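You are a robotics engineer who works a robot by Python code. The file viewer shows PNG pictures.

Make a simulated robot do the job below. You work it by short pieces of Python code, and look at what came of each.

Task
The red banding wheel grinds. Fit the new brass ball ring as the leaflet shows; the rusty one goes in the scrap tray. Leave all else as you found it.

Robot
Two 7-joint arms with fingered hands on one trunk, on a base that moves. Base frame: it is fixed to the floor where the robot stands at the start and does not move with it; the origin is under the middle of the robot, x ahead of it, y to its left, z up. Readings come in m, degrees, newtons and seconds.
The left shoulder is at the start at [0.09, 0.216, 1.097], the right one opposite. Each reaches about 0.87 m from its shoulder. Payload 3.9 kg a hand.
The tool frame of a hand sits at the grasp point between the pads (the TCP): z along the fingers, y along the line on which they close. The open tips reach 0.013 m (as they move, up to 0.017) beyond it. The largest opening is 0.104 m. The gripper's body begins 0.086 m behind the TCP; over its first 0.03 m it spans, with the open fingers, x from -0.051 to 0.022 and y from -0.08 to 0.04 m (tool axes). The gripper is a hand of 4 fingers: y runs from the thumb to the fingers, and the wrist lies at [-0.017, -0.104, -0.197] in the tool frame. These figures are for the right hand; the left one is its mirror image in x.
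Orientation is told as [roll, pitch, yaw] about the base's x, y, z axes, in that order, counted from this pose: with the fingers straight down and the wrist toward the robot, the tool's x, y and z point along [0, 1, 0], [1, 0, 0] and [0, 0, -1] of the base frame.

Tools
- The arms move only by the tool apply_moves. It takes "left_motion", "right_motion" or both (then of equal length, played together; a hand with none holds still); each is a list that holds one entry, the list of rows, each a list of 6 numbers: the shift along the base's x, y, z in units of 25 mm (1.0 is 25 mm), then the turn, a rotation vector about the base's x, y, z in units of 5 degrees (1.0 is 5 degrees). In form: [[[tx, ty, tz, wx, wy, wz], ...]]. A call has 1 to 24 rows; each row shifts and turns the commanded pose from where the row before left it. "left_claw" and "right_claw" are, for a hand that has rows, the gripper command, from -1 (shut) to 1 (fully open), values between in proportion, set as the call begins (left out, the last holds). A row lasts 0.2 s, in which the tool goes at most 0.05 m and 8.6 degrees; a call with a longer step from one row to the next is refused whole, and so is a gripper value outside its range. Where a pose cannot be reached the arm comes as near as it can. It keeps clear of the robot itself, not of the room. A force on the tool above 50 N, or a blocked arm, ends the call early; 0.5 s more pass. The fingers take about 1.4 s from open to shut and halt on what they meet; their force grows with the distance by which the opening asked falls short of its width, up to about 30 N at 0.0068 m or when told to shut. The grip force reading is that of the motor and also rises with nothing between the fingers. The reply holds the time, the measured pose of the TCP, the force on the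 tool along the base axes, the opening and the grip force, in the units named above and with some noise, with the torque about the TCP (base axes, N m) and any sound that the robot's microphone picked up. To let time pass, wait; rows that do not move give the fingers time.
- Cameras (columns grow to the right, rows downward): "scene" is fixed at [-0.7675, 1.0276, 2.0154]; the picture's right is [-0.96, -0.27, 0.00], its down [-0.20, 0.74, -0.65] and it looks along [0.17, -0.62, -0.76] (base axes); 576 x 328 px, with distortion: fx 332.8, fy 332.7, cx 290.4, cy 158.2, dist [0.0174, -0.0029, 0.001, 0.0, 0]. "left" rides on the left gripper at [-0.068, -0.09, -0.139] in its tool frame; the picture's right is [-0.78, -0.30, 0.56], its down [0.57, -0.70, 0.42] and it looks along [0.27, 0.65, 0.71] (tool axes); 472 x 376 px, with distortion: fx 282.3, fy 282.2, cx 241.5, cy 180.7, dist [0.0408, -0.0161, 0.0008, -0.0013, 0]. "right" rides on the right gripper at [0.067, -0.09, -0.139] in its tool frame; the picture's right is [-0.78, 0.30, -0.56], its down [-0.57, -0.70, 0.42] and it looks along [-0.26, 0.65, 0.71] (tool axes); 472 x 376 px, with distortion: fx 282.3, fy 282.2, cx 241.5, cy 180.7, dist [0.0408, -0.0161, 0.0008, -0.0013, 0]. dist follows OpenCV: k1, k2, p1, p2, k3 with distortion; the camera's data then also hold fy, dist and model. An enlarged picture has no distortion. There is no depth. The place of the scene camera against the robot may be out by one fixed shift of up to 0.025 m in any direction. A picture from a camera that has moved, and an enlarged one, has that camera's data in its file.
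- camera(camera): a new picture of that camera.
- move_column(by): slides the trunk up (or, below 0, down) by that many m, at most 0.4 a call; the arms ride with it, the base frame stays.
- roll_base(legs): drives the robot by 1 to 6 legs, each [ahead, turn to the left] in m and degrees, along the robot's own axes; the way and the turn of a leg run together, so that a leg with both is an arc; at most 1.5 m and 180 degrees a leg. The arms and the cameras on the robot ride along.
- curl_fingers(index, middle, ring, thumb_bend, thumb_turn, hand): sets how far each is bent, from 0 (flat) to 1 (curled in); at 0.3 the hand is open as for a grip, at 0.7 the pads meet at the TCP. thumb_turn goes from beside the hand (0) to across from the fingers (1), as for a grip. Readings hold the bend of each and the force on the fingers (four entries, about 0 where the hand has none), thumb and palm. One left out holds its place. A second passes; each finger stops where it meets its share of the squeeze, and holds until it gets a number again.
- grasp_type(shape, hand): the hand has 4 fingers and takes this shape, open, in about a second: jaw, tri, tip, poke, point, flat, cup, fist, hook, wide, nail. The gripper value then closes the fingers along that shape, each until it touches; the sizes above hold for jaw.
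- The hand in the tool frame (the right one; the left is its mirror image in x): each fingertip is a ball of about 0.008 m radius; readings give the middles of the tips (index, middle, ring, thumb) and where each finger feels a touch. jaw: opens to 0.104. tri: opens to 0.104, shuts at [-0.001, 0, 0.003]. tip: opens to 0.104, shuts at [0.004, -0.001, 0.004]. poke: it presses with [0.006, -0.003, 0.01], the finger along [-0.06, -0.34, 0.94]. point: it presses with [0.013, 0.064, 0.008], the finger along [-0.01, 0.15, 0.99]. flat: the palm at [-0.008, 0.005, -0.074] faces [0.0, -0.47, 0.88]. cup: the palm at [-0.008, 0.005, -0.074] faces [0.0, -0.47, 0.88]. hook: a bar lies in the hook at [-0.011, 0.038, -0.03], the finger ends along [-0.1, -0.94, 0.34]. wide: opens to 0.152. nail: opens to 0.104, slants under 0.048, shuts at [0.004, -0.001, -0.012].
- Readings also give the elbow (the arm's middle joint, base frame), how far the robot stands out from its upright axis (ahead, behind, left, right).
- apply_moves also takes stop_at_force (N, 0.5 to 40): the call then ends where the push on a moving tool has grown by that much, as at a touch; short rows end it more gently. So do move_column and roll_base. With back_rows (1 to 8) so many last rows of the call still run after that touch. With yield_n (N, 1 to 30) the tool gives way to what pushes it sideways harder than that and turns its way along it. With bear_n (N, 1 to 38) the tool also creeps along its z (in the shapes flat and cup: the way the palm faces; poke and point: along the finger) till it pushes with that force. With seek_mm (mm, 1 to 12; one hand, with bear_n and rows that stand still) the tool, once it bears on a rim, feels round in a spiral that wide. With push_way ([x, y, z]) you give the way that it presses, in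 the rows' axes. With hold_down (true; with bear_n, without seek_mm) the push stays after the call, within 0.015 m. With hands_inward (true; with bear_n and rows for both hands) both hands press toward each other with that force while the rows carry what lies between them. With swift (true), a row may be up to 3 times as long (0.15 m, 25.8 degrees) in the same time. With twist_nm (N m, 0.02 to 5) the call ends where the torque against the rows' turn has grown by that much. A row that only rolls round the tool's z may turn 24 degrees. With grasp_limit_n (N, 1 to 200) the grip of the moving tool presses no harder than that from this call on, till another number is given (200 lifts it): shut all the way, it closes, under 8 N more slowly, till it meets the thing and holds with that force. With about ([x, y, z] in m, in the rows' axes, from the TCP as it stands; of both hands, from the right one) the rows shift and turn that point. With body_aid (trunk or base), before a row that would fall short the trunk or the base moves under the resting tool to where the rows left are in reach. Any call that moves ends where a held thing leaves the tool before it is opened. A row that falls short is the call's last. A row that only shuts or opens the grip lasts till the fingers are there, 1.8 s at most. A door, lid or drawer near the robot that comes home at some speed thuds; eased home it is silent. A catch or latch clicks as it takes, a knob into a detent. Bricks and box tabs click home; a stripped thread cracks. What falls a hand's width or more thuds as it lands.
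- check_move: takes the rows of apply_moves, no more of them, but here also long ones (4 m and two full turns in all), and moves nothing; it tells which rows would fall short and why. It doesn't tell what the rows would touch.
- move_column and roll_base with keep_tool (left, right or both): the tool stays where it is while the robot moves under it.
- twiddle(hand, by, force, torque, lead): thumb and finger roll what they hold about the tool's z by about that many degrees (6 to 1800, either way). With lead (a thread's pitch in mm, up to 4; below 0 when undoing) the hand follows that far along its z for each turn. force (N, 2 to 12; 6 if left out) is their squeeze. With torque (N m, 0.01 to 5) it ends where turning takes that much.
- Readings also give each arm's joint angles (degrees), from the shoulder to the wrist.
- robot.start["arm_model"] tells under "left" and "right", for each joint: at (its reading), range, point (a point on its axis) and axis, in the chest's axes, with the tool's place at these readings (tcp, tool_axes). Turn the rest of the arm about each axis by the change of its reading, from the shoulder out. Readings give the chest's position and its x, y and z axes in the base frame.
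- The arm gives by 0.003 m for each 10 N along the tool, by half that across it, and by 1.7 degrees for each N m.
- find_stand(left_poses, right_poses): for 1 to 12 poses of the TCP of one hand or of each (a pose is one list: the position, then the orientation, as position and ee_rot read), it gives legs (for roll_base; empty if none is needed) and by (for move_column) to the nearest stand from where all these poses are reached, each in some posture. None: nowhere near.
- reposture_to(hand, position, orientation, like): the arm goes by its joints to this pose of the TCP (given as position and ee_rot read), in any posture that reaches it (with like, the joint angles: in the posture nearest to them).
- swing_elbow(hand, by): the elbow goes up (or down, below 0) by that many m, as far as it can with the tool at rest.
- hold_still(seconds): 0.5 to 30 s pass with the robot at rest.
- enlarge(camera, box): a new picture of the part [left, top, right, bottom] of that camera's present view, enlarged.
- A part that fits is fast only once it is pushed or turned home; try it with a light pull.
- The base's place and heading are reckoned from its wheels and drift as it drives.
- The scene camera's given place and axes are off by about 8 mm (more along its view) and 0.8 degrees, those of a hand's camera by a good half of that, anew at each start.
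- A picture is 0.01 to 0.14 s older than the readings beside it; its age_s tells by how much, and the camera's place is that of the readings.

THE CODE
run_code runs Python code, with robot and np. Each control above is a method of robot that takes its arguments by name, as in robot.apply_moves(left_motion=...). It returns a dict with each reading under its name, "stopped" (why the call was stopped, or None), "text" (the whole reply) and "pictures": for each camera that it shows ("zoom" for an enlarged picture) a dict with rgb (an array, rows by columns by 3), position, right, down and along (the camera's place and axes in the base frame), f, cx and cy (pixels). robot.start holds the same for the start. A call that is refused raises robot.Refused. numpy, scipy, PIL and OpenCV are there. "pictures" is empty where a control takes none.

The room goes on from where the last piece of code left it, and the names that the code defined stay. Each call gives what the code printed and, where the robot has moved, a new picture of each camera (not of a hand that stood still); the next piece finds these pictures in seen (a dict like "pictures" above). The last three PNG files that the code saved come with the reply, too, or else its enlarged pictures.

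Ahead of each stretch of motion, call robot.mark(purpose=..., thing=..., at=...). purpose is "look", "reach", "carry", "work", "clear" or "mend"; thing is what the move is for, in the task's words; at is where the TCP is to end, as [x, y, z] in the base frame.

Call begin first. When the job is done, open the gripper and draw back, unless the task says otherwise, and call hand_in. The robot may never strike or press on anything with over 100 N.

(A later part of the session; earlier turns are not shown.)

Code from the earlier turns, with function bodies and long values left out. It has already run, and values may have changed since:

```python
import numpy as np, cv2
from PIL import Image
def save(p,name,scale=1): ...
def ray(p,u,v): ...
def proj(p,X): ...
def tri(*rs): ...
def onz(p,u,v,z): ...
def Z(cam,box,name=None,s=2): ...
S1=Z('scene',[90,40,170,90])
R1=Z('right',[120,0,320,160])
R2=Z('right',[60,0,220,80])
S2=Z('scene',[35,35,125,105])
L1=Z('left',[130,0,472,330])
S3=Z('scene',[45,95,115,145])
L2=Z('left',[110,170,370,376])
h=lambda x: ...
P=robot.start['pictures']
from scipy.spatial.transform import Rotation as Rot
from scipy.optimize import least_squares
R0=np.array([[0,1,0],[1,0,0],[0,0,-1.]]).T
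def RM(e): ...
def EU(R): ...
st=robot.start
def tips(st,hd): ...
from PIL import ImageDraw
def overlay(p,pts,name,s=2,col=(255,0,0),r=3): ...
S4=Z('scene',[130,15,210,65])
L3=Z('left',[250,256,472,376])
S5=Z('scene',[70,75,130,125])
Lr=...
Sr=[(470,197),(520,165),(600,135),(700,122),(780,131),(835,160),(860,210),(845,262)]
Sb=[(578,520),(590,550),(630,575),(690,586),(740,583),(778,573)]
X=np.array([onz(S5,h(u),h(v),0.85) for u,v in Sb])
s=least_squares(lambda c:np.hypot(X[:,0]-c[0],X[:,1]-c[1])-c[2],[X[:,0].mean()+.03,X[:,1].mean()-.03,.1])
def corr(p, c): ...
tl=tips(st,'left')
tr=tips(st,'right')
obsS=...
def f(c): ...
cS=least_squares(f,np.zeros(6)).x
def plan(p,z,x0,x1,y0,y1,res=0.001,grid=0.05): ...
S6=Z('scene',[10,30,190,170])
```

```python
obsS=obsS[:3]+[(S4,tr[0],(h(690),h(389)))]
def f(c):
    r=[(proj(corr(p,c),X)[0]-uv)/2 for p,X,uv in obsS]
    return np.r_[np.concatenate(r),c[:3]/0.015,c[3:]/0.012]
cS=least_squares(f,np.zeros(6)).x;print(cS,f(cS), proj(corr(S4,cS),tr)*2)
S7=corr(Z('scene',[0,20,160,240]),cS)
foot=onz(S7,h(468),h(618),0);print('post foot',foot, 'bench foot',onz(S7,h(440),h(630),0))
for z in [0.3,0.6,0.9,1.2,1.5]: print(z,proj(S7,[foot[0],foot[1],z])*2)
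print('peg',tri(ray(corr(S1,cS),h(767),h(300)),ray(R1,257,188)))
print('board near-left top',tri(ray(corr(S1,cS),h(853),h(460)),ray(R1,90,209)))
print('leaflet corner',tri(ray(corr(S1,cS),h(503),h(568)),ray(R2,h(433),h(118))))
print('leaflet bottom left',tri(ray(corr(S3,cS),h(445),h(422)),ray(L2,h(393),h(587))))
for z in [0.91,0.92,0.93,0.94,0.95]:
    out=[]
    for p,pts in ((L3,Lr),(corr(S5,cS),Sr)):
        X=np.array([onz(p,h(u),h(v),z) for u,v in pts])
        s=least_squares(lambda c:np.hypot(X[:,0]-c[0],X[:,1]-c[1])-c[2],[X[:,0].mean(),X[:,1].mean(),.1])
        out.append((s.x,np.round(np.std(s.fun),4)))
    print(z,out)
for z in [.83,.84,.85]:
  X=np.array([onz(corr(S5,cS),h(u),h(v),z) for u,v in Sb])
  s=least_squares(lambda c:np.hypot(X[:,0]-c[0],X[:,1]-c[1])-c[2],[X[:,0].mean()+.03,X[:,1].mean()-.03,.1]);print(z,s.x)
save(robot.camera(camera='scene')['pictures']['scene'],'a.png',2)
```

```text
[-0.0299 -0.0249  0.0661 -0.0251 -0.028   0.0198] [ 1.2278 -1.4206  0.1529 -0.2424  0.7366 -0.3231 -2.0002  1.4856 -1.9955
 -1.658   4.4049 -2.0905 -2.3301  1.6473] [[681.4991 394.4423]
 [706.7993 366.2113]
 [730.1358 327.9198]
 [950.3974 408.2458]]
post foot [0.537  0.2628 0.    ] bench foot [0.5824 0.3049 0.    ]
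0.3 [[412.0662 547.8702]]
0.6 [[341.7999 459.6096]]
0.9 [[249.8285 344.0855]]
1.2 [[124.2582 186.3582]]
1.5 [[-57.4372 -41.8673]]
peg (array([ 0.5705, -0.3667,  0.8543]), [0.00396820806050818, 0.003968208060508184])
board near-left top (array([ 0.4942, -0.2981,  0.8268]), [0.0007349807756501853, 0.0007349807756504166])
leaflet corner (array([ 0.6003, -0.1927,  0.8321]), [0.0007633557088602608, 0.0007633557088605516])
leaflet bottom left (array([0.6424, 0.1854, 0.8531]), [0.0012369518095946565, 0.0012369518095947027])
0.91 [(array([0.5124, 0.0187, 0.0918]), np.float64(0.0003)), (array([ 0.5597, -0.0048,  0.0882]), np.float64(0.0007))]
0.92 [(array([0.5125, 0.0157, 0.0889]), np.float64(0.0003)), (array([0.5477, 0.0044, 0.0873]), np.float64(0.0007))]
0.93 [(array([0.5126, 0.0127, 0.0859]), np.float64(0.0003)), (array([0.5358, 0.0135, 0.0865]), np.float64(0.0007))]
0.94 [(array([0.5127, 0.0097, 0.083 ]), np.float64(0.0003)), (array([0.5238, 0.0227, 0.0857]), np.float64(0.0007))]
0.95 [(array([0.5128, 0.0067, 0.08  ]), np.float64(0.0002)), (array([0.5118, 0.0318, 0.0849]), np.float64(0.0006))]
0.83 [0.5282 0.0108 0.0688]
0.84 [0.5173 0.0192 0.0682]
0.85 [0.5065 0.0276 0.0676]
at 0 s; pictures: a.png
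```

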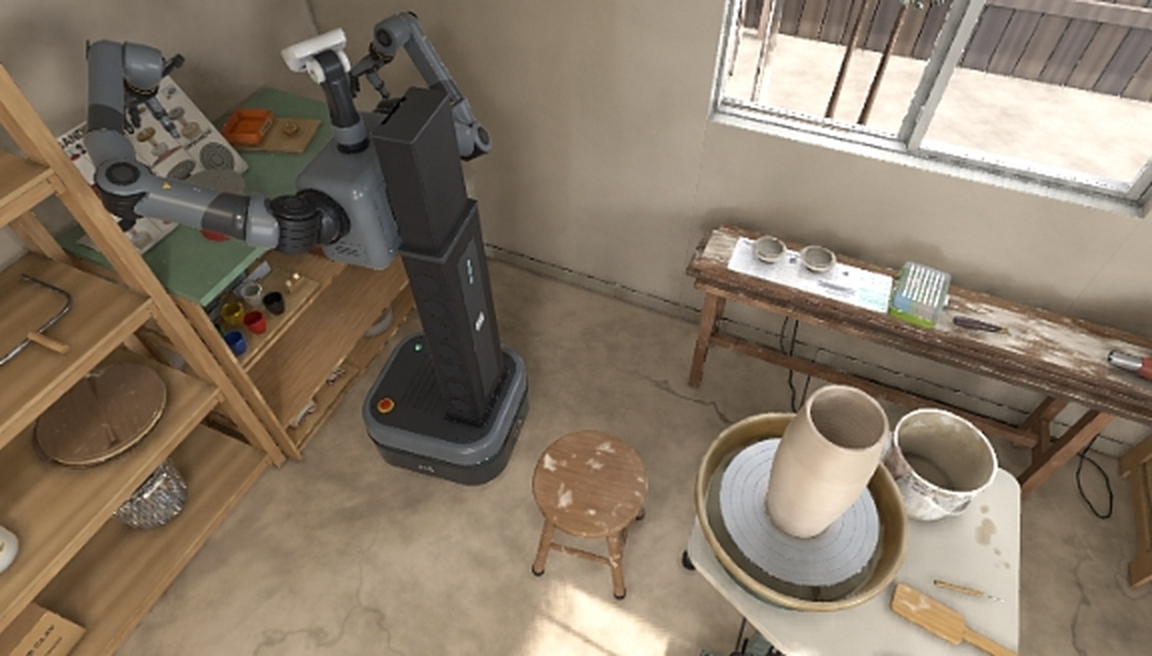

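```python
obsS=obsS[:3]+[(S4,tr[2],(h(690),h(389))),(S4,tr[1],(h(667),h(425)))]
def f(c):
    r=[(proj(corr(p,c),X)[0]-uv)/2 for p,X,uv in obsS]
    return np.r_[np.concatenate(r),c[:3]/0.015,c[3:]/0.012]
cS=least_squares(f,np.zeros(6)).x;print(cS,f(cS))
S7=corr(Z('scene',[0,20,160,240]),cS)
foot=onz(S7,h(440),h(630),0);print('rack foot',foot, 'bench foot',onz(S7,h(468),h(618),0))
for z in [0.3,0.6,0.9,1.2,1.5]: print(z,proj(S7,[foot[0],foot[1],z])*2)
print('peg',tri(ray(corr(S1,cS),h(767),h(300)),ray(R1,257,188)))
print('board near-left top',tri(ray(corr(S1,cS),h(853),h(460)),ray(R1,90,209)))
print('leaflet corner',tri(ray(corr(S1,cS),h(503),h(568)),ray(R2,h(433),h(118))))
print('leaflet bottom left',tri(ray(corr(S3,cS),h(445),h(422)),ray(L2,h(393),h(587))))
for z in [0.91,0.92,0.93,0.94,0.95]:
    out=[]
    for p,pts in ((L3,Lr),(corr(S5,cS),Sr)):
        X=np.array([onz(p,h(u),h(v),z) for u,v in pts])
        s=least_squares(lambda c:np.hypot(X[:,0]-c[0],X[:,1]-c[1])-c[2],[X[:,0].mean(),X[:,1].mean(),.1])
        out.append((s.x,np.round(np.std(s.fun),4)))
    print(z,out)
for z in [.83,.84,.85]:
  X=np.array([onz(corr(S5,cS),h(u),h(v),z) for u,v in Sb])
  s=least_squares(lambda c:np.hypot(X[:,0]-c[0],X[:,1]-c[1])-c[2],[X[:,0].mean()+.03,X[:,1].mean()-.03,.1]);print(z,s.x)
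plan(corr(S6,cS),0.84,0.15,0.95,-0.7,0.6,0.001,0.1).save('a.png')
plan(P['right'],0.84,0.15,0.95,-0.7,0.2,0.001,0.1).save('b.png')
plan(P['left'],0.84,0.35,0.95,-0.4,0.6,0.001,0.1).save('c.png')
```

```text
[-0.0089  0.0025 -0.0045 -0.0018 -0.0084 -0.0037] [-0.4589 -0.0607 -0.1528  0.3643  0.4545 -0.2567  0.1186  0.0179 -0.0515
 -0.0356 -0.594   0.1635 -0.3015 -0.1529 -0.6965 -0.3102]
rack foot [0.521 0.299 0.   ] bench foot [0.4766 0.2552 0.    ]
0.3 [[386.7961 558.7577]]
0.6 [[320.4352 469.6841]]
0.9 [[234.3188 354.0936]]
1.2 [[118.0824 198.0741]]
1.5 [[-47.4253 -24.0802]]
peg (array([ 0.5413, -0.3661,  0.8761]), [0.0018434120606193518, 0.0018434120606194127])
board near-left top (array([ 0.4696, -0.3024,  0.8469]), [0.0014668449401085066, 0.0014668449401083155])
leaflet corner (array([ 0.583 , -0.1988,  0.8416]), [0.002649304763141627, 0.002649304763141521])
leaflet bottom left (array([0.64  , 0.1874, 0.8427]), [0.005367908330545076, 0.005367908330544794])
0.91 [(array([0.5124, 0.0187, 0.0918]), np.float64(0.0003)), (array([ 0.5477, -0.0143,  0.0874]), np.float64(0.0004))]
0.92 [(array([0.5125, 0.0157, 0.0889]), np.float64(0.0003)), (array([ 0.5359, -0.0048,  0.0866]), np.float64(0.0004))]
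0.93 [(array([0.5126, 0.0127, 0.0859]), np.float64(0.0003)), (array([0.5241, 0.0047, 0.0858]), np.float64(0.0004))]
0.94 [(array([0.5127, 0.0097, 0.083 ]), np.float64(0.0003)), (array([0.5123, 0.0142, 0.0851]), np.float64(0.0004))]
0.95 [(array([0.5128, 0.0067, 0.08  ]), np.float64(0.0002)), (array([0.5004, 0.0236, 0.0843]), np.float64(0.0004))]
0.83 [0.509  0.0133 0.0671]
0.84 [0.4983 0.0219 0.0666]
0.85 [0.4876 0.0305 0.066 ]
at 0 s; pictures: a.png, b.png, c.png
```

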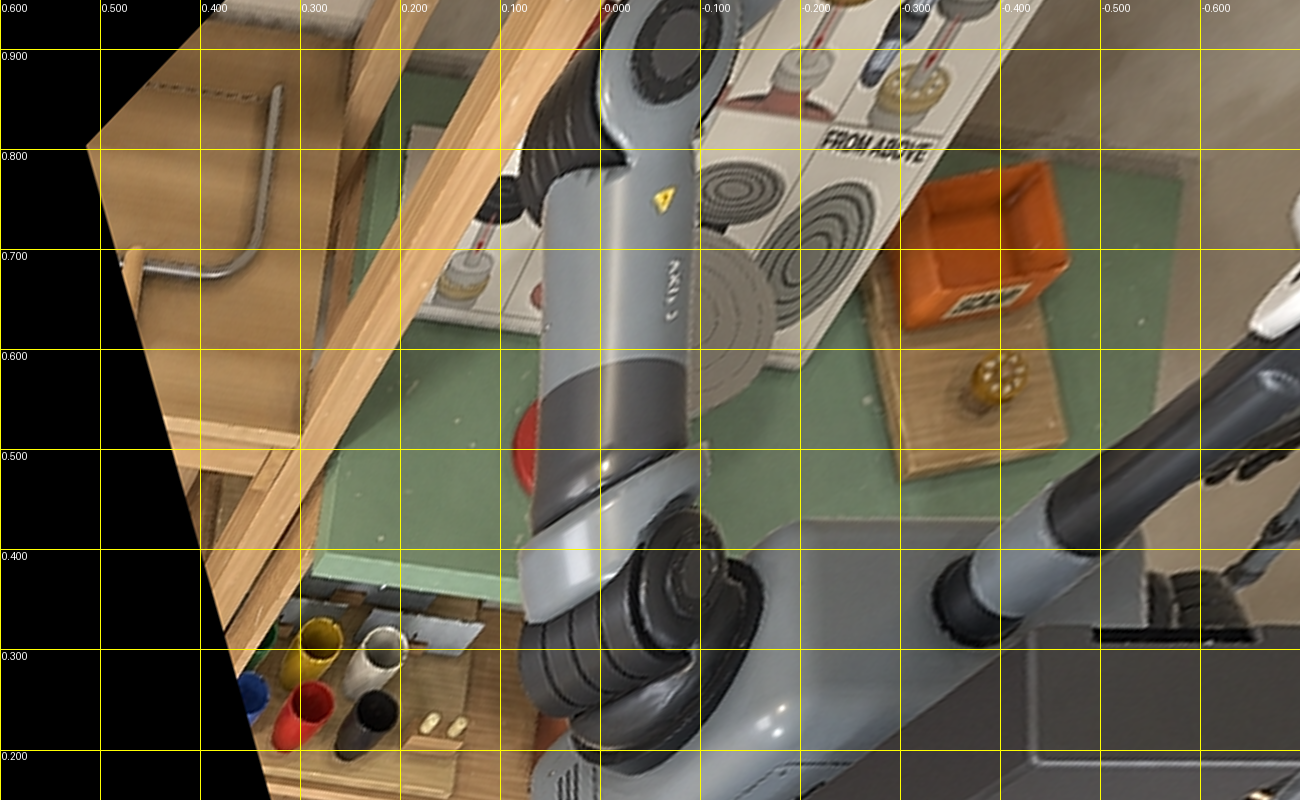

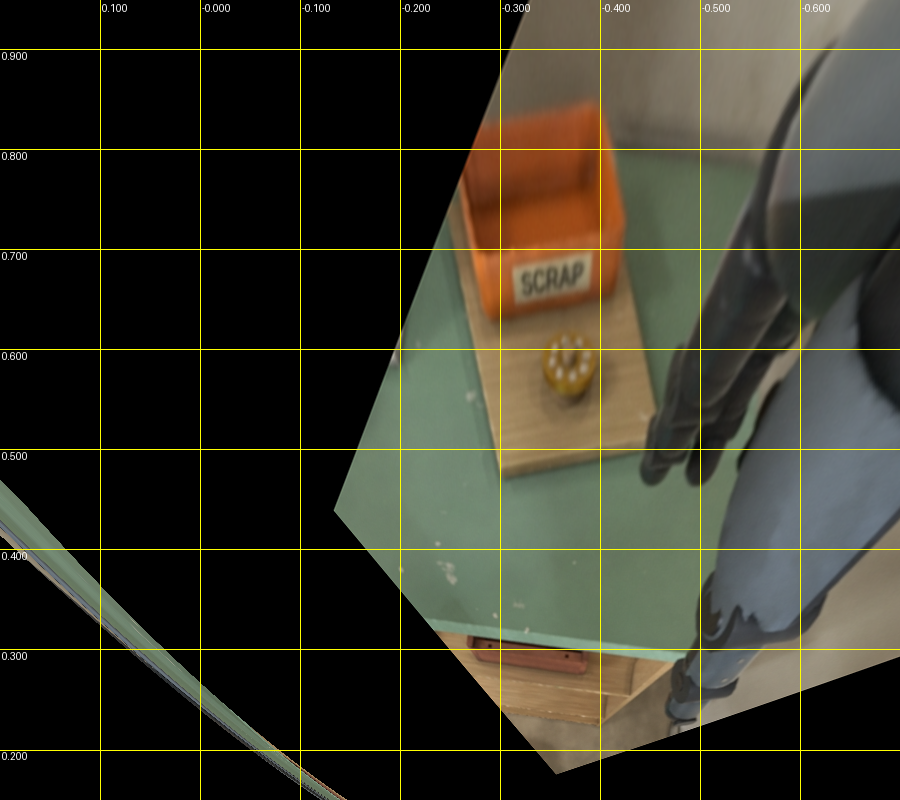

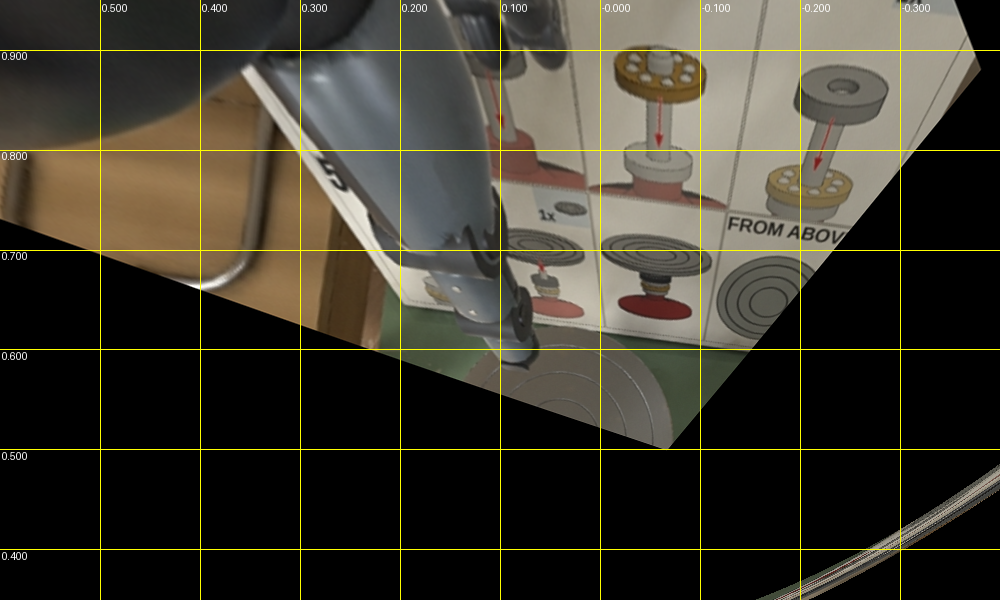

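```python
AM=robot.start['arm_model']
def FK(hd,q,chest=None,allp=False):
    m=AM[hd]; chest=np.array(st['chest position']) if chest is None else np.array(chest)
    R=np.eye(3);t=np.zeros(3);pts=[]
    for i in range(7):
        p=np.array(m['point'][i]);a=np.array(m['axis'][i]);a=a/np.linalg.norm(a)
        pts.append(R@p+t+chest)
        Ri=Rot.from_rotvec(a*np.radians(q[i]-m['at'][i])).as_matrix()
        t=t+R@(p-Ri@p);R=R@Ri
    X=R@np.array(m['tcp'])+t+chest;T=R@np.array(m['tool_axes']).T
    return (X,T,np.array(pts)) if allp else (X,T)
def IK(hd,X,T,q0,chest=None,w=1e-4):
    rg=np.array(AM[hd]['range']);q0=np.clip(np.array(q0,float),rg[:,0]+1.1,rg[:,1]-1.1)
    def f(q):
        x,t=FK(hd,q,chest)
        return np.r_[(x-X)*10,Rot.from_matrix(t@T.T).as_rotvec()*2,(q-q0)*w]
    s=least_squares(f,q0,bounds=(rg[:,0]+1,rg[:,1]-1))
    return s.x,np.linalg.norm(s.fun[:6])
def Rside(az,pitch):
    az,pitch=np.radians([az,pitch])
    z=np.array([np.cos(az)*np.cos(pitch),np.sin(az)*np.cos(pitch),np.sin(pitch)])
    y=np.array([np.cos(az)*np.sin(pitch),np.sin(az)*np.sin(pitch),-np.cos(pitch)])
    return np.c_[np.cross(y,z),y,z]
C=np.array([0.513,0.011,0.933])
rng=np.random.default_rng(0)
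for az in [-30,-50]:
    T=Rside(az,14);d=np.array([np.cos(np.radians(az)),np.sin(np.radians(az)),0])
    print(az,EU(T))
    for back in [0.04,0.13]:
        X=C-d*back
        sols=[]
        for k in range(14):
            rg=np.array(AM['left']['range']);q,e=IK('left',X,T,rng.uniform(rg[:,0],rg[:,1])*0.7)
            if e<2e-3: print(back,np.round(q),np.round(FK('left',q,allp=True)[2][[3,5]],2).tolist())
for X in [[0.513,0.011,0.9],[0.541,-0.366,0.87],[0.68,-0.35,0.87],[0.42,-0.2,0.92]]:
  for yaw in [0,30,60]:
    q,e=IK('right',np.array(X),RM([0,0,yaw]),st['right_joint angles']);print(X,yaw,np.round(q),round(e,3),np.round(FK('right',q,allp=True)[2][3],2))
```

```text
-30 [-180.   76.  -30.]
0.04 [  14.   50.  -25.  143. -158.   58.   36.] [[0.16, 0.43, 0.89], [0.28, 0.12, 0.99]]
0.04 [ -15.    0.  -14.  142. -160.   64.  -20.] [[0.02, 0.22, 0.78], [0.28, 0.12, 0.99]]
0.04 [-23. -13. -42. 143. -10. -65. 163.] [[-0.01, 0.13, 0.8], [0.28, 0.12, 0.99]]
0.04 [   9.   44.  -22.  143. -158.   59.   29.] [[0.14, 0.41, 0.86], [0.28, 0.12, 0.99]]
0.04 [  -9.   13.  -14.  142. -159.   63.   -6.] [[0.05, 0.28, 0.79], [0.28, 0.12, 0.99]]
0.04 [ -18.   -5.  -14.  141. -160.   64.  -26.] [[0.01, 0.19, 0.79], [0.28, 0.12, 0.99]]
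0.04 [  14.   50.  -25.  143. -158.   58.   36.] [[0.16, 0.43, 0.89], [0.28, 0.12, 0.99]]
0.04 [  14.   50.  -26.  143. -158.   58.   36.] [[0.16, 0.43, 0.89], [0.28, 0.12, 0.99]]
0.04 [  14.   50.  -25.  143. -158.   58.   36.] [[0.16, 0.43, 0.89], [0.28, 0.12, 0.99]]
0.04 [-23. -13. -42. 143. -10. -65. 163.] [[-0.01, 0.13, 0.81], [0.28, 0.12, 0.99]]
-50 [180.  76. -50.]
0.04 [  10.   62.  -21.  130. -114.   34.   -4.] [[0.14, 0.47, 0.93], [0.34, 0.2, 0.99]]
0.04 [  14.   67.  -24.  130. -114.   30.    1.] [[0.15, 0.48, 0.96], [0.34, 0.2, 0.99]]
0.04 [  43.   85.  -52.  133. -127.   17.   32.] [[0.18, 0.49, 1.07], [0.34, 0.2, 0.99]]
0.04 [  29.   79.  -39.  132. -118.   20.   17.] [[0.17, 0.49, 1.03], [0.34, 0.2, 0.99]]
0.04 [  -2.   29.   -7.  130. -120.   57.  -25.] [[0.09, 0.36, 0.82], [0.34, 0.2, 0.99]]
0.04 [  93.   86. -121.  133.  -57.  -18.  -37.] [[0.22, 0.47, 1.16], [0.34, 0.2, 0.99]]
0.13 [-22.  92. -10. 140. -50.   2. -64.] [[0.06, 0.51, 1.07], [0.28, 0.27, 0.99]]
0.13 [ -20.   27.    7.  138. -107.   62.  -40.] [[-0.01, 0.35, 0.82], [0.28, 0.27, 0.99]]
0.13 [  23.  110.  -39.  142. -126.   -3.   36.] [[0.1, 0.5, 1.16], [0.28, 0.27, 0.99]]
0.13 [-21.  60.   2. 137. -94.  34. -31.] [[0.01, 0.47, 0.93], [0.28, 0.27, 0.99]]
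0.13 [-21.  62.   2. 137. -93.  32. -31.] [[0.01, 0.48, 0.94], [0.28, 0.27, 0.99]]
0.13 [-22.  72.   0. 137. -88.  24. -31.] [[0.02, 0.5, 0.98], [0.28, 0.27, 0.99]]
[0.513, 0.011, 0.9] 0 [  20.   -7.    2.  119. -163.   98.  171.] 1.059 [ 0.19 -0.18  0.81]
[0.513, 0.011, 0.9] 30 [  31.   -1.   -5.  113. -163.  105.  171.] 0.171 [ 0.24 -0.2   0.84]
[0.513, 0.011, 0.9] 60 [  37.    9.   -8.  102. -139.  102.  157.] 0.0 [ 0.28 -0.24  0.86]
[0.541, -0.366, 0.87] 0 [  16.   30.   27.  108. -146.   97.  171.] 0.0 [ 0.17 -0.37  0.84]
[0.541, -0.366, 0.87] 30 [  17.   38.   25.   95. -124.   96.  145.] 0.0 [ 0.18 -0.4   0.87]
[0.541, -0.366, 0.87] 60 [  26.   38.   24.   80. -117.  107.  116.] 0.0 [ 0.22 -0.4   0.89]
[0.68, -0.35, 0.87] 0 [  38.   30.   18.   78. -155.   86.  169.] 0.0 [ 0.27 -0.35  0.9 ]
[0.68, -0.35, 0.87] 30 [  43.   31.   21.   63. -140.   89.  136.] 0.0 [ 0.29 -0.35  0.92]
[0.68, -0.35, 0.87] 60 [  55.   33.   26.   40. -140.   99.  101.] 0.0 [ 0.33 -0.35  0.98]
[0.42, -0.2, 0.92] 0 [  10.    3.   20.  143. -163.  114.  171.] 0.335 [ 0.15 -0.25  0.79]
[0.42, -0.2, 0.92] 30 [  14.   25.   19.  133. -130.  113.  171.] 0.0 [ 0.17 -0.35  0.83]
[0.42, -0.2, 0.92] 60 [  17.   34.   15.  121. -109.  109.  150.] 0.0 [ 0.18 -0.39  0.86]
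at 0 s; pictures: none, as the robot has not moved
```

```python
ch0=np.array(st['chest position'])
for up in [0.10,0.15,0.2]:
    ch=ch0+[0,0,up];print('up',up)
    for X,e3 in [([0.513,0.011,0.88],[0,0,60]),([0.513,0.011,0.88],[0,0,45]),([0.541,-0.366,0.87],[0,0,45]),([0.68,-0.35,0.87],[0,0,30]),([0.43,-0.2,0.84],[0,0,45]),([0.5,-0.15,0.84],[0,0,45])]:
        q,e=IK('right',np.array(X),RM(e3),[30,45,10,100,-120,80,140],ch);print(X,e3,np.round(q),round(e,3),np.round(FK('right',q,ch,allp=True)[2][3],2))
    for az in [-40]:
        T=Rside(az,14);d=np.array([np.cos(np.radians(az)),np.sin(np.radians(az)),0])
        for X in [C-d*0.04,C-d*0.13,np.array([0.372,0.198,0.97])]:
            q,e=IK('left',X,T,[10,50,-20,120,-130,50,0],ch);print('L',X,np.round(q),round(e,3),np.round(FK('left',q,ch,allp=True)[2][[3,5]],2).tolist())
print(np.degrees(Rot.from_matrix(Rside(-40,14)@R0.T).as_rotvec()))
```

```text
up 0.1
[0.513, 0.011, 0.88] [0, 0, 60] [  28.   20.  -21.   98. -133.   81.  156.] 0.0 [ 0.24 -0.3   0.94]
[0.513, 0.011, 0.88] [0, 0, 45] [  25.   18.  -20.  104. -145.   82.  171.] 0.0 [ 0.22 -0.29  0.93]
[0.541, -0.366, 0.87] [0, 0, 45] [  12.   42.   14.   83. -112.   83.  126.] 0.0 [ 0.15 -0.42  0.97]
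[0.68, -0.35, 0.87] [0, 0, 30] [  36.   37.    6.   57. -125.   73.  135.] 0.0 [ 0.26 -0.38  1.01]
[0.43, -0.2, 0.84] [0, 0, 45] [  -7.   38.    2.  118. -121.   75.  149.] 0.0 [ 0.06 -0.4   0.94]
[0.5, -0.15, 0.84] [0, 0, 45] [   9.   33.   -7.  107. -128.   75.  154.] 0.0 [ 0.14 -0.38  0.94]
L [0.4824 0.0367 0.933 ] [  -4.   44.  -24.  127. -142.   33.   -0.] 0.0 [[0.07, 0.41, 0.95], [0.31, 0.16, 0.99]]
L [0.4134 0.0946 0.933 ] [ -23.   60.  -14.  137. -133.   20.   -3.] 0.0 [[-0.0, 0.47, 1.03], [0.24, 0.22, 0.99]]
L [0.372 0.198 0.97 ] [ -65.   85.   29.  143. -157.   -4.   43.] 0.107 [[-0.03, 0.5, 1.2], [0.2, 0.32, 1.01]]
up 0.15
[0.513, 0.011, 0.88] [0, 0, 60] [  24.   19.  -23.   94. -134.   75.  152.] 0.0 [ 0.22 -0.3   0.98]
[0.513, 0.011, 0.88] [0, 0, 45] [  21.   17.  -22.  100. -146.   75.  168.] 0.0 [ 0.2  -0.29  0.97]
[0.541, -0.366, 0.87] [0, 0, 45] [  10.   39.   12.   79. -113.   79.  121.] 0.0 [ 0.14 -0.41  1.01]
[0.68, -0.35, 0.87] [0, 0, 30] [  34.   34.    6.   52. -126.   67.  130.] 0.0 [ 0.26 -0.37  1.05]
[0.43, -0.2, 0.84] [0, 0, 45] [ -10.   36.   -1.  113. -123.   68.  144.] 0.0 [ 0.05 -0.39  0.99]
[0.5, -0.15, 0.84] [0, 0, 45] [   6.   31.   -9.  102. -129.   69.  149.] 0.0 [ 0.13 -0.37  0.98]
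L [0.4824 0.0367 0.933 ] [  -5.   43.  -28.  120. -143.   24.   -3.] 0.0 [[0.07, 0.41, 1.0], [0.31, 0.16, 0.99]]
L [0.4134 0.0946 0.933 ] [ -21.   59.  -23.  130. -137.   12.   -3.] 0.0 [[0.01, 0.46, 1.07], [0.24, 0.22, 0.99]]
L [0.372 0.198 0.97 ] [ -53.   90.    8.  134. -134.  -12.   15.] 0.0 [[0.0, 0.51, 1.24], [0.2, 0.32, 1.02]]
up 0.2
[0.513, 0.011, 0.88] [0, 0, 60] [  21.   17.  -24.   89. -136.   69.  147.] 0.0 [ 0.2  -0.29  1.02]
[0.513, 0.011, 0.88] [0, 0, 45] [  17.   16.  -23.   95. -148.   68.  164.] 0.0 [ 0.19 -0.28  1.01]
[0.541, -0.366, 0.87] [0, 0, 45] [   9.   36.   11.   74. -114.   74.  116.] 0.0 [ 0.14 -0.4   1.05]
[0.68, -0.35, 0.87] [0, 0, 30] [  34.   31.    7.   44. -126.   62.  124.] 0.0 [ 0.26 -0.36  1.09]
[0.43, -0.2, 0.84] [0, 0, 45] [ -11.   34.   -5.  107. -124.   62.  139.] 0.0 [ 0.04 -0.38  1.03]
[0.5, -0.15, 0.84] [0, 0, 45] [   4.   29.  -11.   96. -130.   63.  144.] 0.0 [ 0.12 -0.36  1.02]
L [0.4824 0.0367 0.933 ] [  -4.   43.  -34.  112. -143.   16.   -5.] 0.0 [[0.07, 0.41, 1.05], [0.31, 0.16, 0.99]]
L [0.4134 0.0946 0.933 ] [ -17.   58.  -31.  121. -141.    6.   -3.] 0.0 [[0.02, 0.46, 1.11], [0.24, 0.22, 0.99]]
L [0.372 0.198 0.97 ] [ -35.   86.  -16.  127. -135.  -14.    9.] 0.0 [[0.01, 0.51, 1.25], [0.2, 0.32, 1.02]]
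[-117.9296   42.9229   92.1367]
at 0 s; pictures: none, as the robot has not moved
```

```python
LOG=[]
def upd(r):
    global cur
    cur=r; LOG.append({k:v for k,v in r.items() if k!='pictures'})
    return r
def show(r,hands=('left','right')):
    print('t',r['time'],'stopped',r['stopped'])
    for hd in hands:
        print(hd,'pos',r[hd+'_position'],'rot',r[hd+'_ee_rot'],'F',r[hd+'_force'],'T',r[hd+'_ft_torque'],'w',r[hd+'_grip_width'],'ff',r[hd+'_finger_force'],r[hd+'_finger forces'],'q',r[hd+'_joint angles'],'elb',r[hd+'_elbow'])
    ex=[l for l in r['text'].split('\n') if not (l.startswith('left_') or l.startswith('right_') or l.startswith('time') or l.startswith('chest') or l.startswith('trunk') or l.startswith('robot x') or l.startswith('stands'))]
    print(ex)
robot.mark(purpose='reach',thing='plate of the red banding wheel',at=st['left_position'])
r=upd(robot.move_column(by=0.15,keep_tool='both'));show(r);print(r['chest position'])
```

```text
t 2.8 stopped None
left pos [0.6062, -0.008, 1.0801] rot [0.0, 0.1, 0.1] F [0.2, -0.9, -1.0] T [0.02, 0.04, 0.01] w 0.1038 ff 0.1 [0.0, 0.0, 0.0, 0.0, 0.1, 0.0] q [92.6, 45.7, -74.7, 88.0, -112.9, 74.6, -114.5] elb [0.3573, 0.3178, 1.2938]
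right pos [0.2776, -0.4219, 0.9726] rot [-0.1, 0.1, 0.1] F [0.3, 0.6, -0.4] T [-0.01, -0.01, 0.0] w 0.1038 ff 0.1 [0.0, 0.0, 0.0, 0.1, 0.0, 0.0] q [-31.5, 13.1, 57.3, 136.2, -118.1, 92.1, 150.5] elb [-0.0796, -0.2989, 0.9836]
[]
[-0.0003, -0.001, 1.2217]
at 3 s; pictures: scene
```

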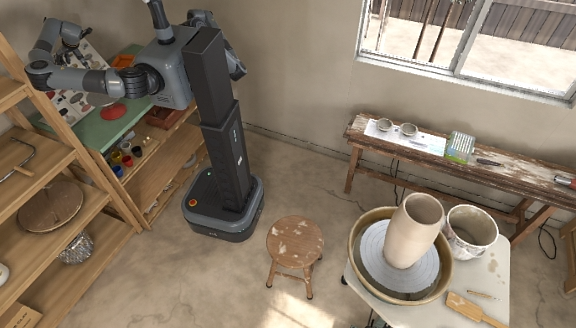

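```python
S8=Z('scene',[75,85,145,130],'a.png'); S9=Z('scene',[30,75,110,130],'b.png')
from scipy.spatial.transform import Slerp
from scipy.interpolate import CubicSpline, PchipInterpolator
def pose(hd,r=None):
    r=r or cur
    return np.array(r[hd+'_position']),RM(r[hd+'_ee_rot'])
CMD={'left':(np.array(st['left_position']),R0.copy()),'right':(np.array(st['right_position']),R0.copy())}
CMD={hd:pose(hd) for hd in CMD}
def ease(n):
    s=np.arange(1,n+1)/n
    return 0.5*s+0.5*(3*s**2-2*s**3)
def path(p0,R_0,vias,R1,n,rot_end=1.0,rot_start=0.0,e=True):
    pts=np.array([p0]+[np.array(v,float) for v in vias])
    L=np.r_[0,np.cumsum(np.linalg.norm(np.diff(pts,axis=0),axis=1)+1e-9)];L/=L[-1]
    s=ease(n) if e else np.arange(1,n+1)/n
    Ps=PchipInterpolator(L,pts)(s) if len(pts)>2 else pts[0]+np.outer(s,pts[1]-pts[0])
    rv=Rot.from_matrix(R1@R_0.T).as_rotvec()
    u=np.clip((np.arange(1,n+1)/n-rot_start)/(rot_end-rot_start),0,1)
    return [(P_,Rot.from_rotvec(rv*k).as_matrix()@R_0) for P_,k in zip(Ps,u)]
def rows(p0,R_0,poses):
    out=[]
    for p,R in poses:
        out.append(list((p-p0)/0.025)+list(np.degrees(Rot.from_matrix(R@R_0.T).as_rotvec())/5));p0,R_0=p,R
    return [[[float(x) for x in r] for r in out]]
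def sim(hd,poses,step=3):
    q=np.array(cur[hd+'_joint angles'])
    for i,(p,R) in enumerate(poses):
        q,e=IK(hd,p,R,q,cur['chest position'])
        if i%step==step-1 or e>2e-3 or i==len(poses)-1:
            pts=FK(hd,q,cur['chest position'],True)[2]
            cam=p+R@np.array([-0.068 if hd=='left' else 0.067,-0.09,-0.139])
            print(i,p.round(3),np.round(q),round(e,3),'elb',pts[3].round(2),'wr',pts[5].round(2),'cam',cam.round(2))
AZ=-40;dL=np.array([np.cos(np.radians(AZ)),np.sin(np.radians(AZ)),0]);TL=Rside(AZ,12)
preL=C-dL*0.135+[0,0,0.012]
pl=path(*CMD['left'],[[0.48,0.06,1.06],preL],TL,22,rot_end=0.9)
sim('left',pl)
TR=RM([0,0,60])
pr=path(*CMD['right'],[[0.40,-0.21,0.915]],TR,22)
sim('right',pr)
r=robot.check_move(left_motion=rows(*CMD['left'],pl),right_motion=rows(*CMD['right'],pr));print(r['text'] if isinstance(r,dict) else r)
```

```text
2 [0.579 0.007 1.079] [  86.   55.  -70.   96. -107.   72.  -98.] 0.0 elb [0.34 0.37 1.28] wr [0.49 0.06 1.28] cam [ 0.52 -0.03  1.24]
5 [0.542 0.027 1.075] [  77.   66.  -65.  108. -101.   64.  -79.] 0.0 elb [0.3  0.42 1.26] wr [0.45 0.12 1.26] cam [0.51 0.03 1.25]
8 [0.504 0.047 1.068] [ 66.  79. -62. 119. -98.  52. -61.] 0.0 elb [0.24 0.46 1.26] wr [0.41 0.17 1.23] cam [0.48 0.1  1.24]
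11 [0.471 0.065 1.056] [ 56.  90. -61. 129. -98.  35. -42.] 0.0 elb [0.19 0.49 1.26] wr [0.36 0.21 1.19] cam [0.45 0.16 1.21]
14 [0.444 0.079 1.027] [  42.   95.  -58.  137. -118.   20.   -8.] 0.0 elb [0.15 0.5  1.26] wr [0.31 0.23 1.13] cam [0.41 0.21 1.15]
17 [0.424 0.09  0.988] [   7.   86.  -33.  141. -151.   20.   31.] 0.0 elb [0.11 0.51 1.19] wr [0.26 0.23 1.06] cam [0.37 0.24 1.07]
20 [0.412 0.096 0.953] [ -12.   73.  -26.  139. -163.   19.   37.] 0.0 elb [0.06 0.49 1.12] wr [0.24 0.22 1.01] cam [0.34 0.25 1.01]
21 [0.41  0.098 0.945] [ -14.   71.  -26.  138. -163.   18.   35.] 0.0 elb [0.05 0.49 1.12] wr [0.23 0.22 1.01] cam [0.33 0.25 1.  ]
2 [ 0.289 -0.402  0.967] [ -31.   14.   53.  135. -117.   93.  146.] 0.0 elb [-0.07 -0.31  0.98] wr [ 0.19 -0.43  1.16] cam [ 0.19 -0.35  1.11]
5 [ 0.305 -0.374  0.959] [ -29.   16.   48.  135. -117.   93.  143.] 0.0 elb [-0.06 -0.32  0.98] wr [ 0.21 -0.42  1.16] cam [ 0.2  -0.33  1.1 ]
8 [ 0.325 -0.34   0.95 ] [ -26.   17.   40.  134. -118.   93.  141.] 0.0 elb [-0.05 -0.32  0.97] wr [ 0.24 -0.4   1.15] cam [ 0.22 -0.32  1.09]
11 [ 0.346 -0.304  0.941] [ -23.   19.   33.  133. -120.   93.  139.] 0.0 elb [-0.03 -0.33  0.97] wr [ 0.27 -0.37  1.14] cam [ 0.23 -0.3   1.08]
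14 [ 0.366 -0.269  0.931] [ -18.   20.   25.  130. -122.   93.  137.] 0.0 elb [-0.   -0.33  0.96] wr [ 0.3  -0.35  1.13] cam [ 0.25 -0.28  1.07]
17 [ 0.384 -0.238  0.923] [ -13.   22.   19.  126. -122.   93.  134.] 0.0 elb [ 0.03 -0.34  0.96] wr [ 0.33 -0.33  1.12] cam [ 0.27 -0.26  1.06]
20 [ 0.397 -0.215  0.916] [  -9.   22.   14.  122. -122.   95.  130.] 0.0 elb [ 0.05 -0.34  0.96] wr [ 0.35 -0.31  1.11] cam [ 0.29 -0.25  1.06]
21 [ 0.4   -0.21   0.915] [  -8.   23.   13.  121. -121.   95.  128.] 0.0 elb [ 0.06 -0.34  0.96] wr [ 0.36 -0.31  1.11] cam [ 0.3  -0.25  1.05]
every row is in reach
left fingertips at the last pose, as now bent (base frame): [[0.429, 0.097, 0.889], [0.415, 0.079, 0.888], [0.396, 0.063, 0.887], [0.401, 0.105, 1.005]]
right fingertips at the last pose, as now bent (base frame): [[0.419, -0.153, 0.913], [0.439, -0.164, 0.912], [0.46, -0.176, 0.916], [0.37, -0.262, 0.915]]
at 3 s; pictures: scene, a.png, b.png
```

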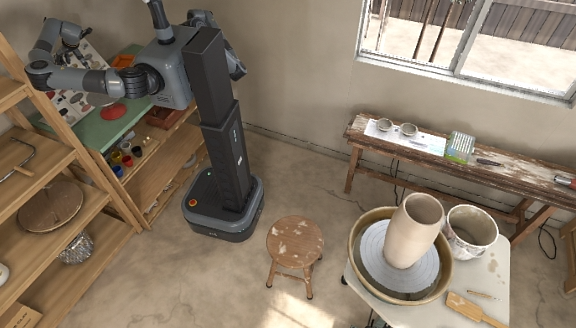

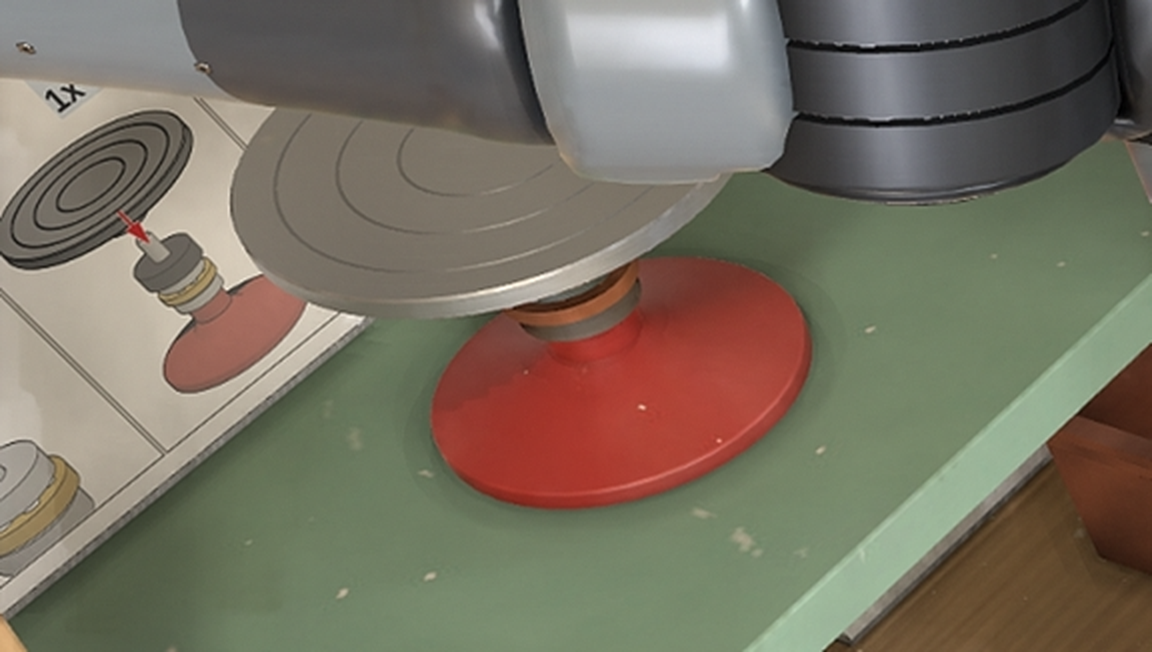

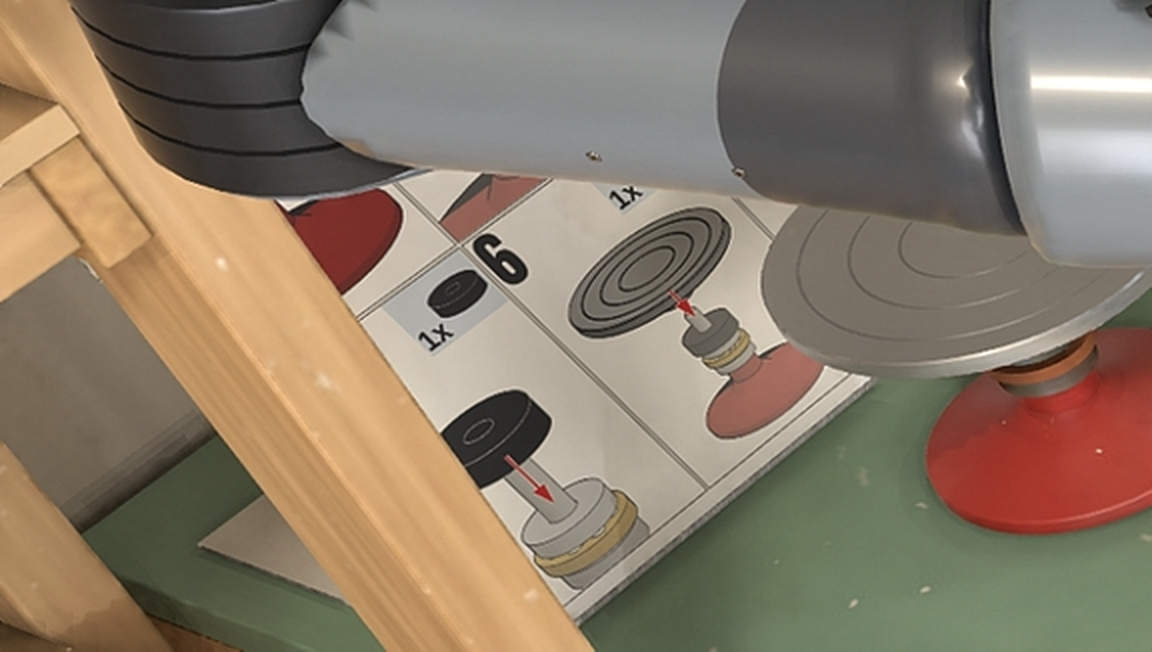

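```python
VIEWS=[]
def mv(left=None,right=None,**kw):
    a={}
    if left is not None: a['left_motion']=rows(*CMD['left'],left)
    if right is not None: a['right_motion']=rows(*CMD['right'],right)
    r=upd(robot.apply_moves(**a,**kw))
    for hd,ps in (('left',left),('right',right)):
        if ps is not None:
            CMD[hd]=ps[-1] if r['stopped'] is None and not kw.get('bear_n') and not kw.get('yield_n') else pose(hd,r)
    show(r,[hd for hd,ps in (('left',left),('right',right)) if ps is not None])
    return r
# keep sharp reference pictures from the present stand for calibration
RZ0=Z('right',[120,0,320,160]); LZ0=Z('left',[250,256,472,376]); LF0=Z('left',[0,0,472,376]); RF0=Z('right',[0,0,472,376]); ST0=dict(cur)
robot.mark(purpose='reach',thing='plate of the red banding wheel',at=list(preL))
r=mv(left=pl,right=pr,left_claw=0.0)
```

```text
t 7.7 stopped None
left pos [0.4082, 0.0981, 0.9446] rot [179.4, 78.0, -40.9] F [-0.3, 0.6, 0.0] T [0.03, 0.0, 0.04] w 0.051 ff 0.0 [0.0, 0.1, 0.0, 0.0, 0.1, 0.0] q [-15.5, 69.7, -24.1, 137.2, -157.3, 16.9, 27.4] elb [0.0432, 0.4891, 1.1103]
right pos [0.3992, -0.2096, 0.9145] rot [0.3, 0.1, 59.5] F [0.2, -0.8, 1.1] T [0.0, 0.0, -0.02] w 0.1038 ff 0.2 [0.0, 0.0, 0.1, 0.0, 0.0, 0.0] q [-7.7, 23.9, 12.8, 120.6, -120.6, 94.3, 128.8] elb [0.0586, -0.3466, 0.9593]
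["left joints allow a turn about the tool's z of: [190.0, -190.0]", "right joints allow a turn about the tool's z of: [50.0, -330.0]"]
at 8 s; pictures: scene, right, left, 036_zoom.png, 037_zoom.png, 038_zoom.png
```

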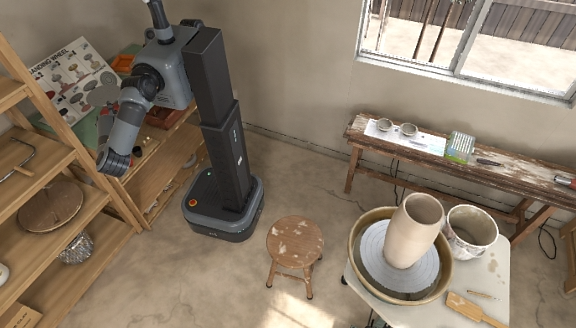

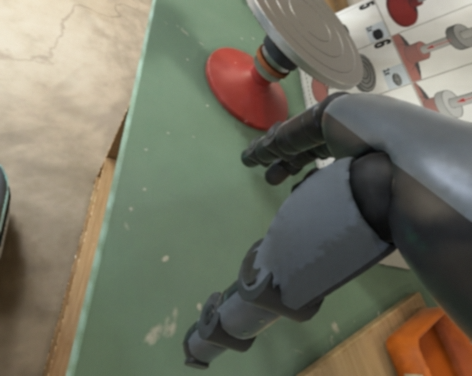

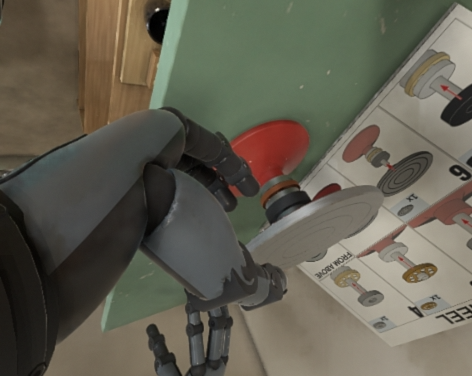

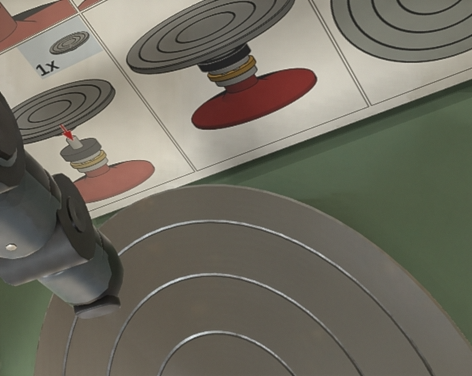

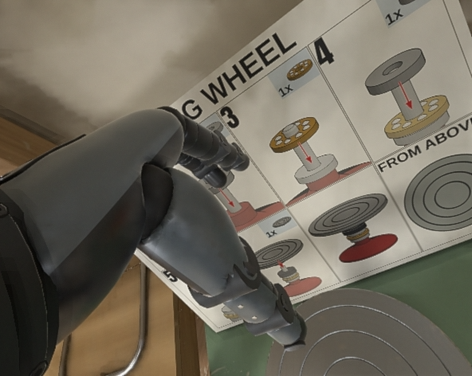

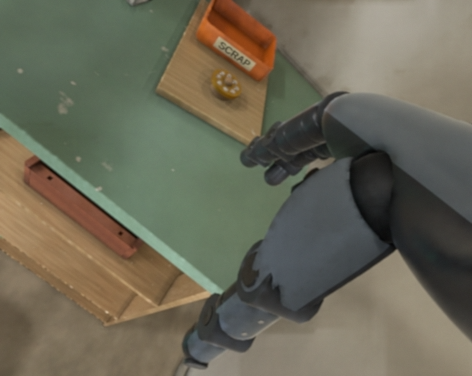

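```python
ST1=dict(cur)
SL=Z('scene',[20,30,130,125],'a.png')
LZ1=Z('left',[215,110,395,280],'b.png'); RZ1=Z('right',[195,0,375,140],'c.png')
LF1=Z('left',[0,0,472,376]); RF1=Z('right',[0,0,472,376])
```

```text
at 8 s; pictures: a.png, b.png, c.png
```

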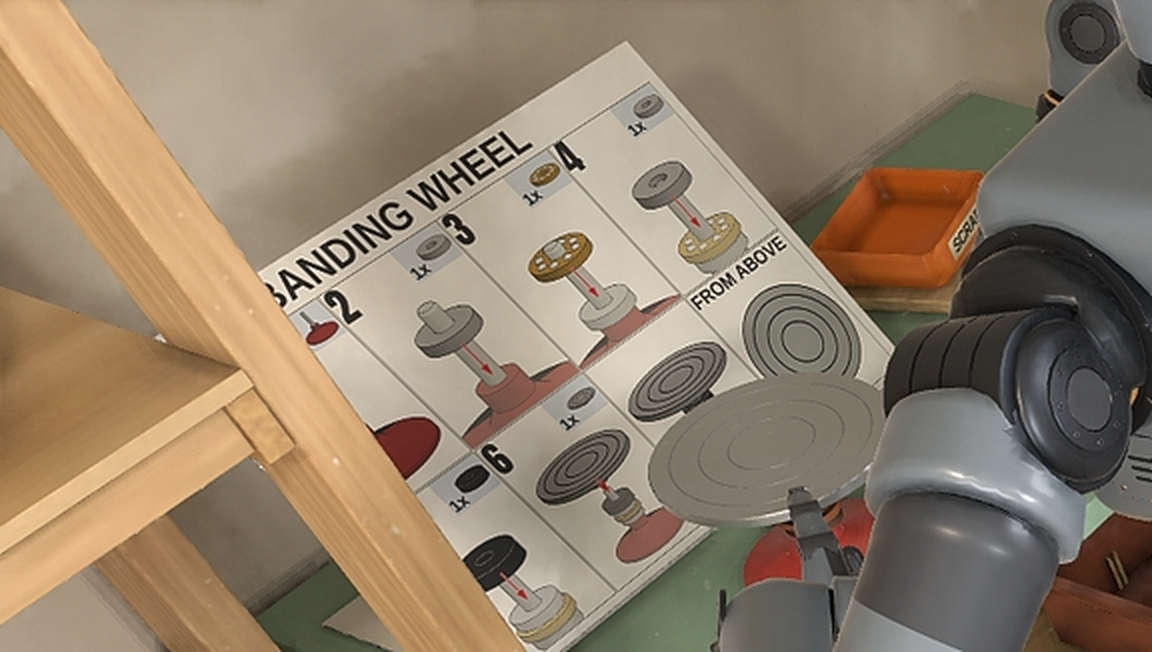

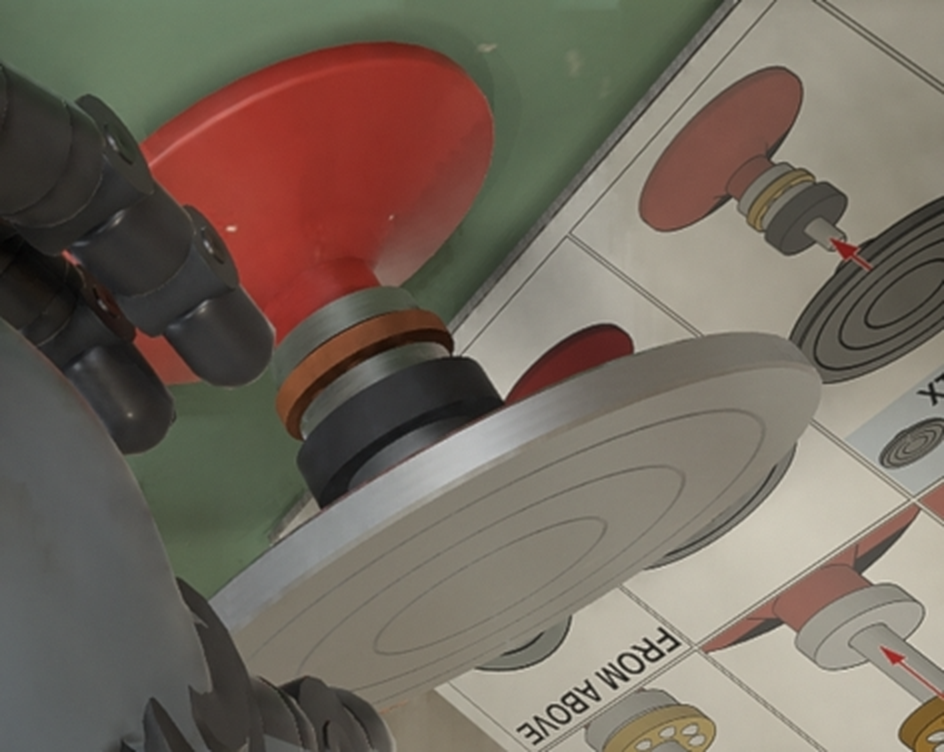

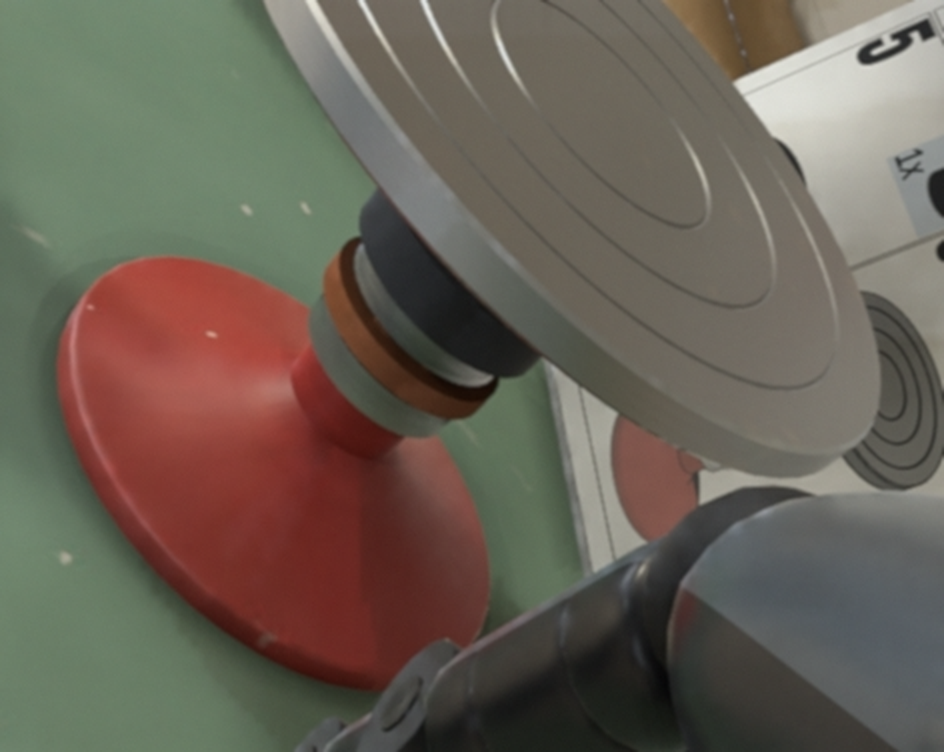

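```python
def tiles(cam,n=3,ov=0.12,boxes=None):
    W,H=(576,328) if cam=='scene' else (472,376)
    out=[]
    if boxes is None:
        boxes=[]
        for i in range(n):
            for j in range(n):
                w=W/n*(1+ov);hh=H/n*(1+ov);x=(W-w)*i/(n-1);y=(H-hh)*j/(n-1)
                boxes.append([int(x),int(y),int(x+w),int(y+hh)])
    for b in boxes: out.append(Z(cam,b))
    return out
TL1=tiles('left');TR1=tiles('right')
TS1=tiles('scene',boxes=[[25,35,100,85],[60,35,135,85],[35,70,110,120],[60,70,135,120]])
def rect(ps,O,U,V,nu,nv,res):
    uu,vv=np.meshgrid(np.arange(nu)*res,np.arange(nv)*res)
    X=O+uu[...,None]*U+vv[...,None]*V
    img=np.zeros((nv,nu,3),np.uint8);idx=-np.ones((nv,nu),int);best=np.zeros((nv,nu))
    for k,p in enumerate(ps):
        D=X-np.array(p['position']);zc=D@np.array(p['along'])
        u=(D@np.array(p['right']))/zc*p['f']+p['cx'];v=(D@np.array(p['down']))/zc*p['f']+p['cy']
        H,W=p['rgb'].shape[:2]
        m=np.minimum(np.minimum(u,W-1-u),np.minimum(v,H-1-v))
        sc=np.where((m>1)&(zc>0),p['f']+m*0.01,0)
        im=cv2.remap(np.asarray(p['rgb']).astype(np.uint8),u.astype(np.float32),v.astype(np.float32),cv2.INTER_CUBIC)
        s=sc>best;img[s]=im[s];idx[s]=k;best[s]=sc[s]
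    return img,idx
A_=np.array([0.64,0.187,0.838]);B_=np.array([0.585,-0.199,0.838])
U=(B_-A_)/np.linalg.norm(B_-A_)
o,d=ray(corr(SL,cS),h(627),h(42));t=((B_-o)@U)/(d@U);TRc=o+t*d;print(TRc)
V=(B_-TRc);Hh=np.linalg.norm(V);V/=Hh;O=A_-V*Hh;print(Hh,V)
VW={'L0':('left',[L1,L2,L3]),'L1':('left',TL1),'R1':('right',TR1),'S':('scene',TS1)}
res=0.0005
CAL={'left':np.zeros(6),'right':np.zeros(6),'scene':cS}
RE={k:rect([corr(p,CAL[c]) for p in ps],O-U*.02-V*.02,U,V,860,int(Hh/res)+80,res) for k,(c,ps) in VW.items()}
Image.fromarray(np.vstack([np.hstack([RE['L0'][0],RE['L1'][0]]),np.hstack([RE['R1'][0],RE['S'][0]])])).save('a.png')
```

```text
[ 0.7295 -0.2196  1.0977]
0.29791678700558194 [-0.485   0.0691 -0.8718]
at 8 s; pictures: a.png
```

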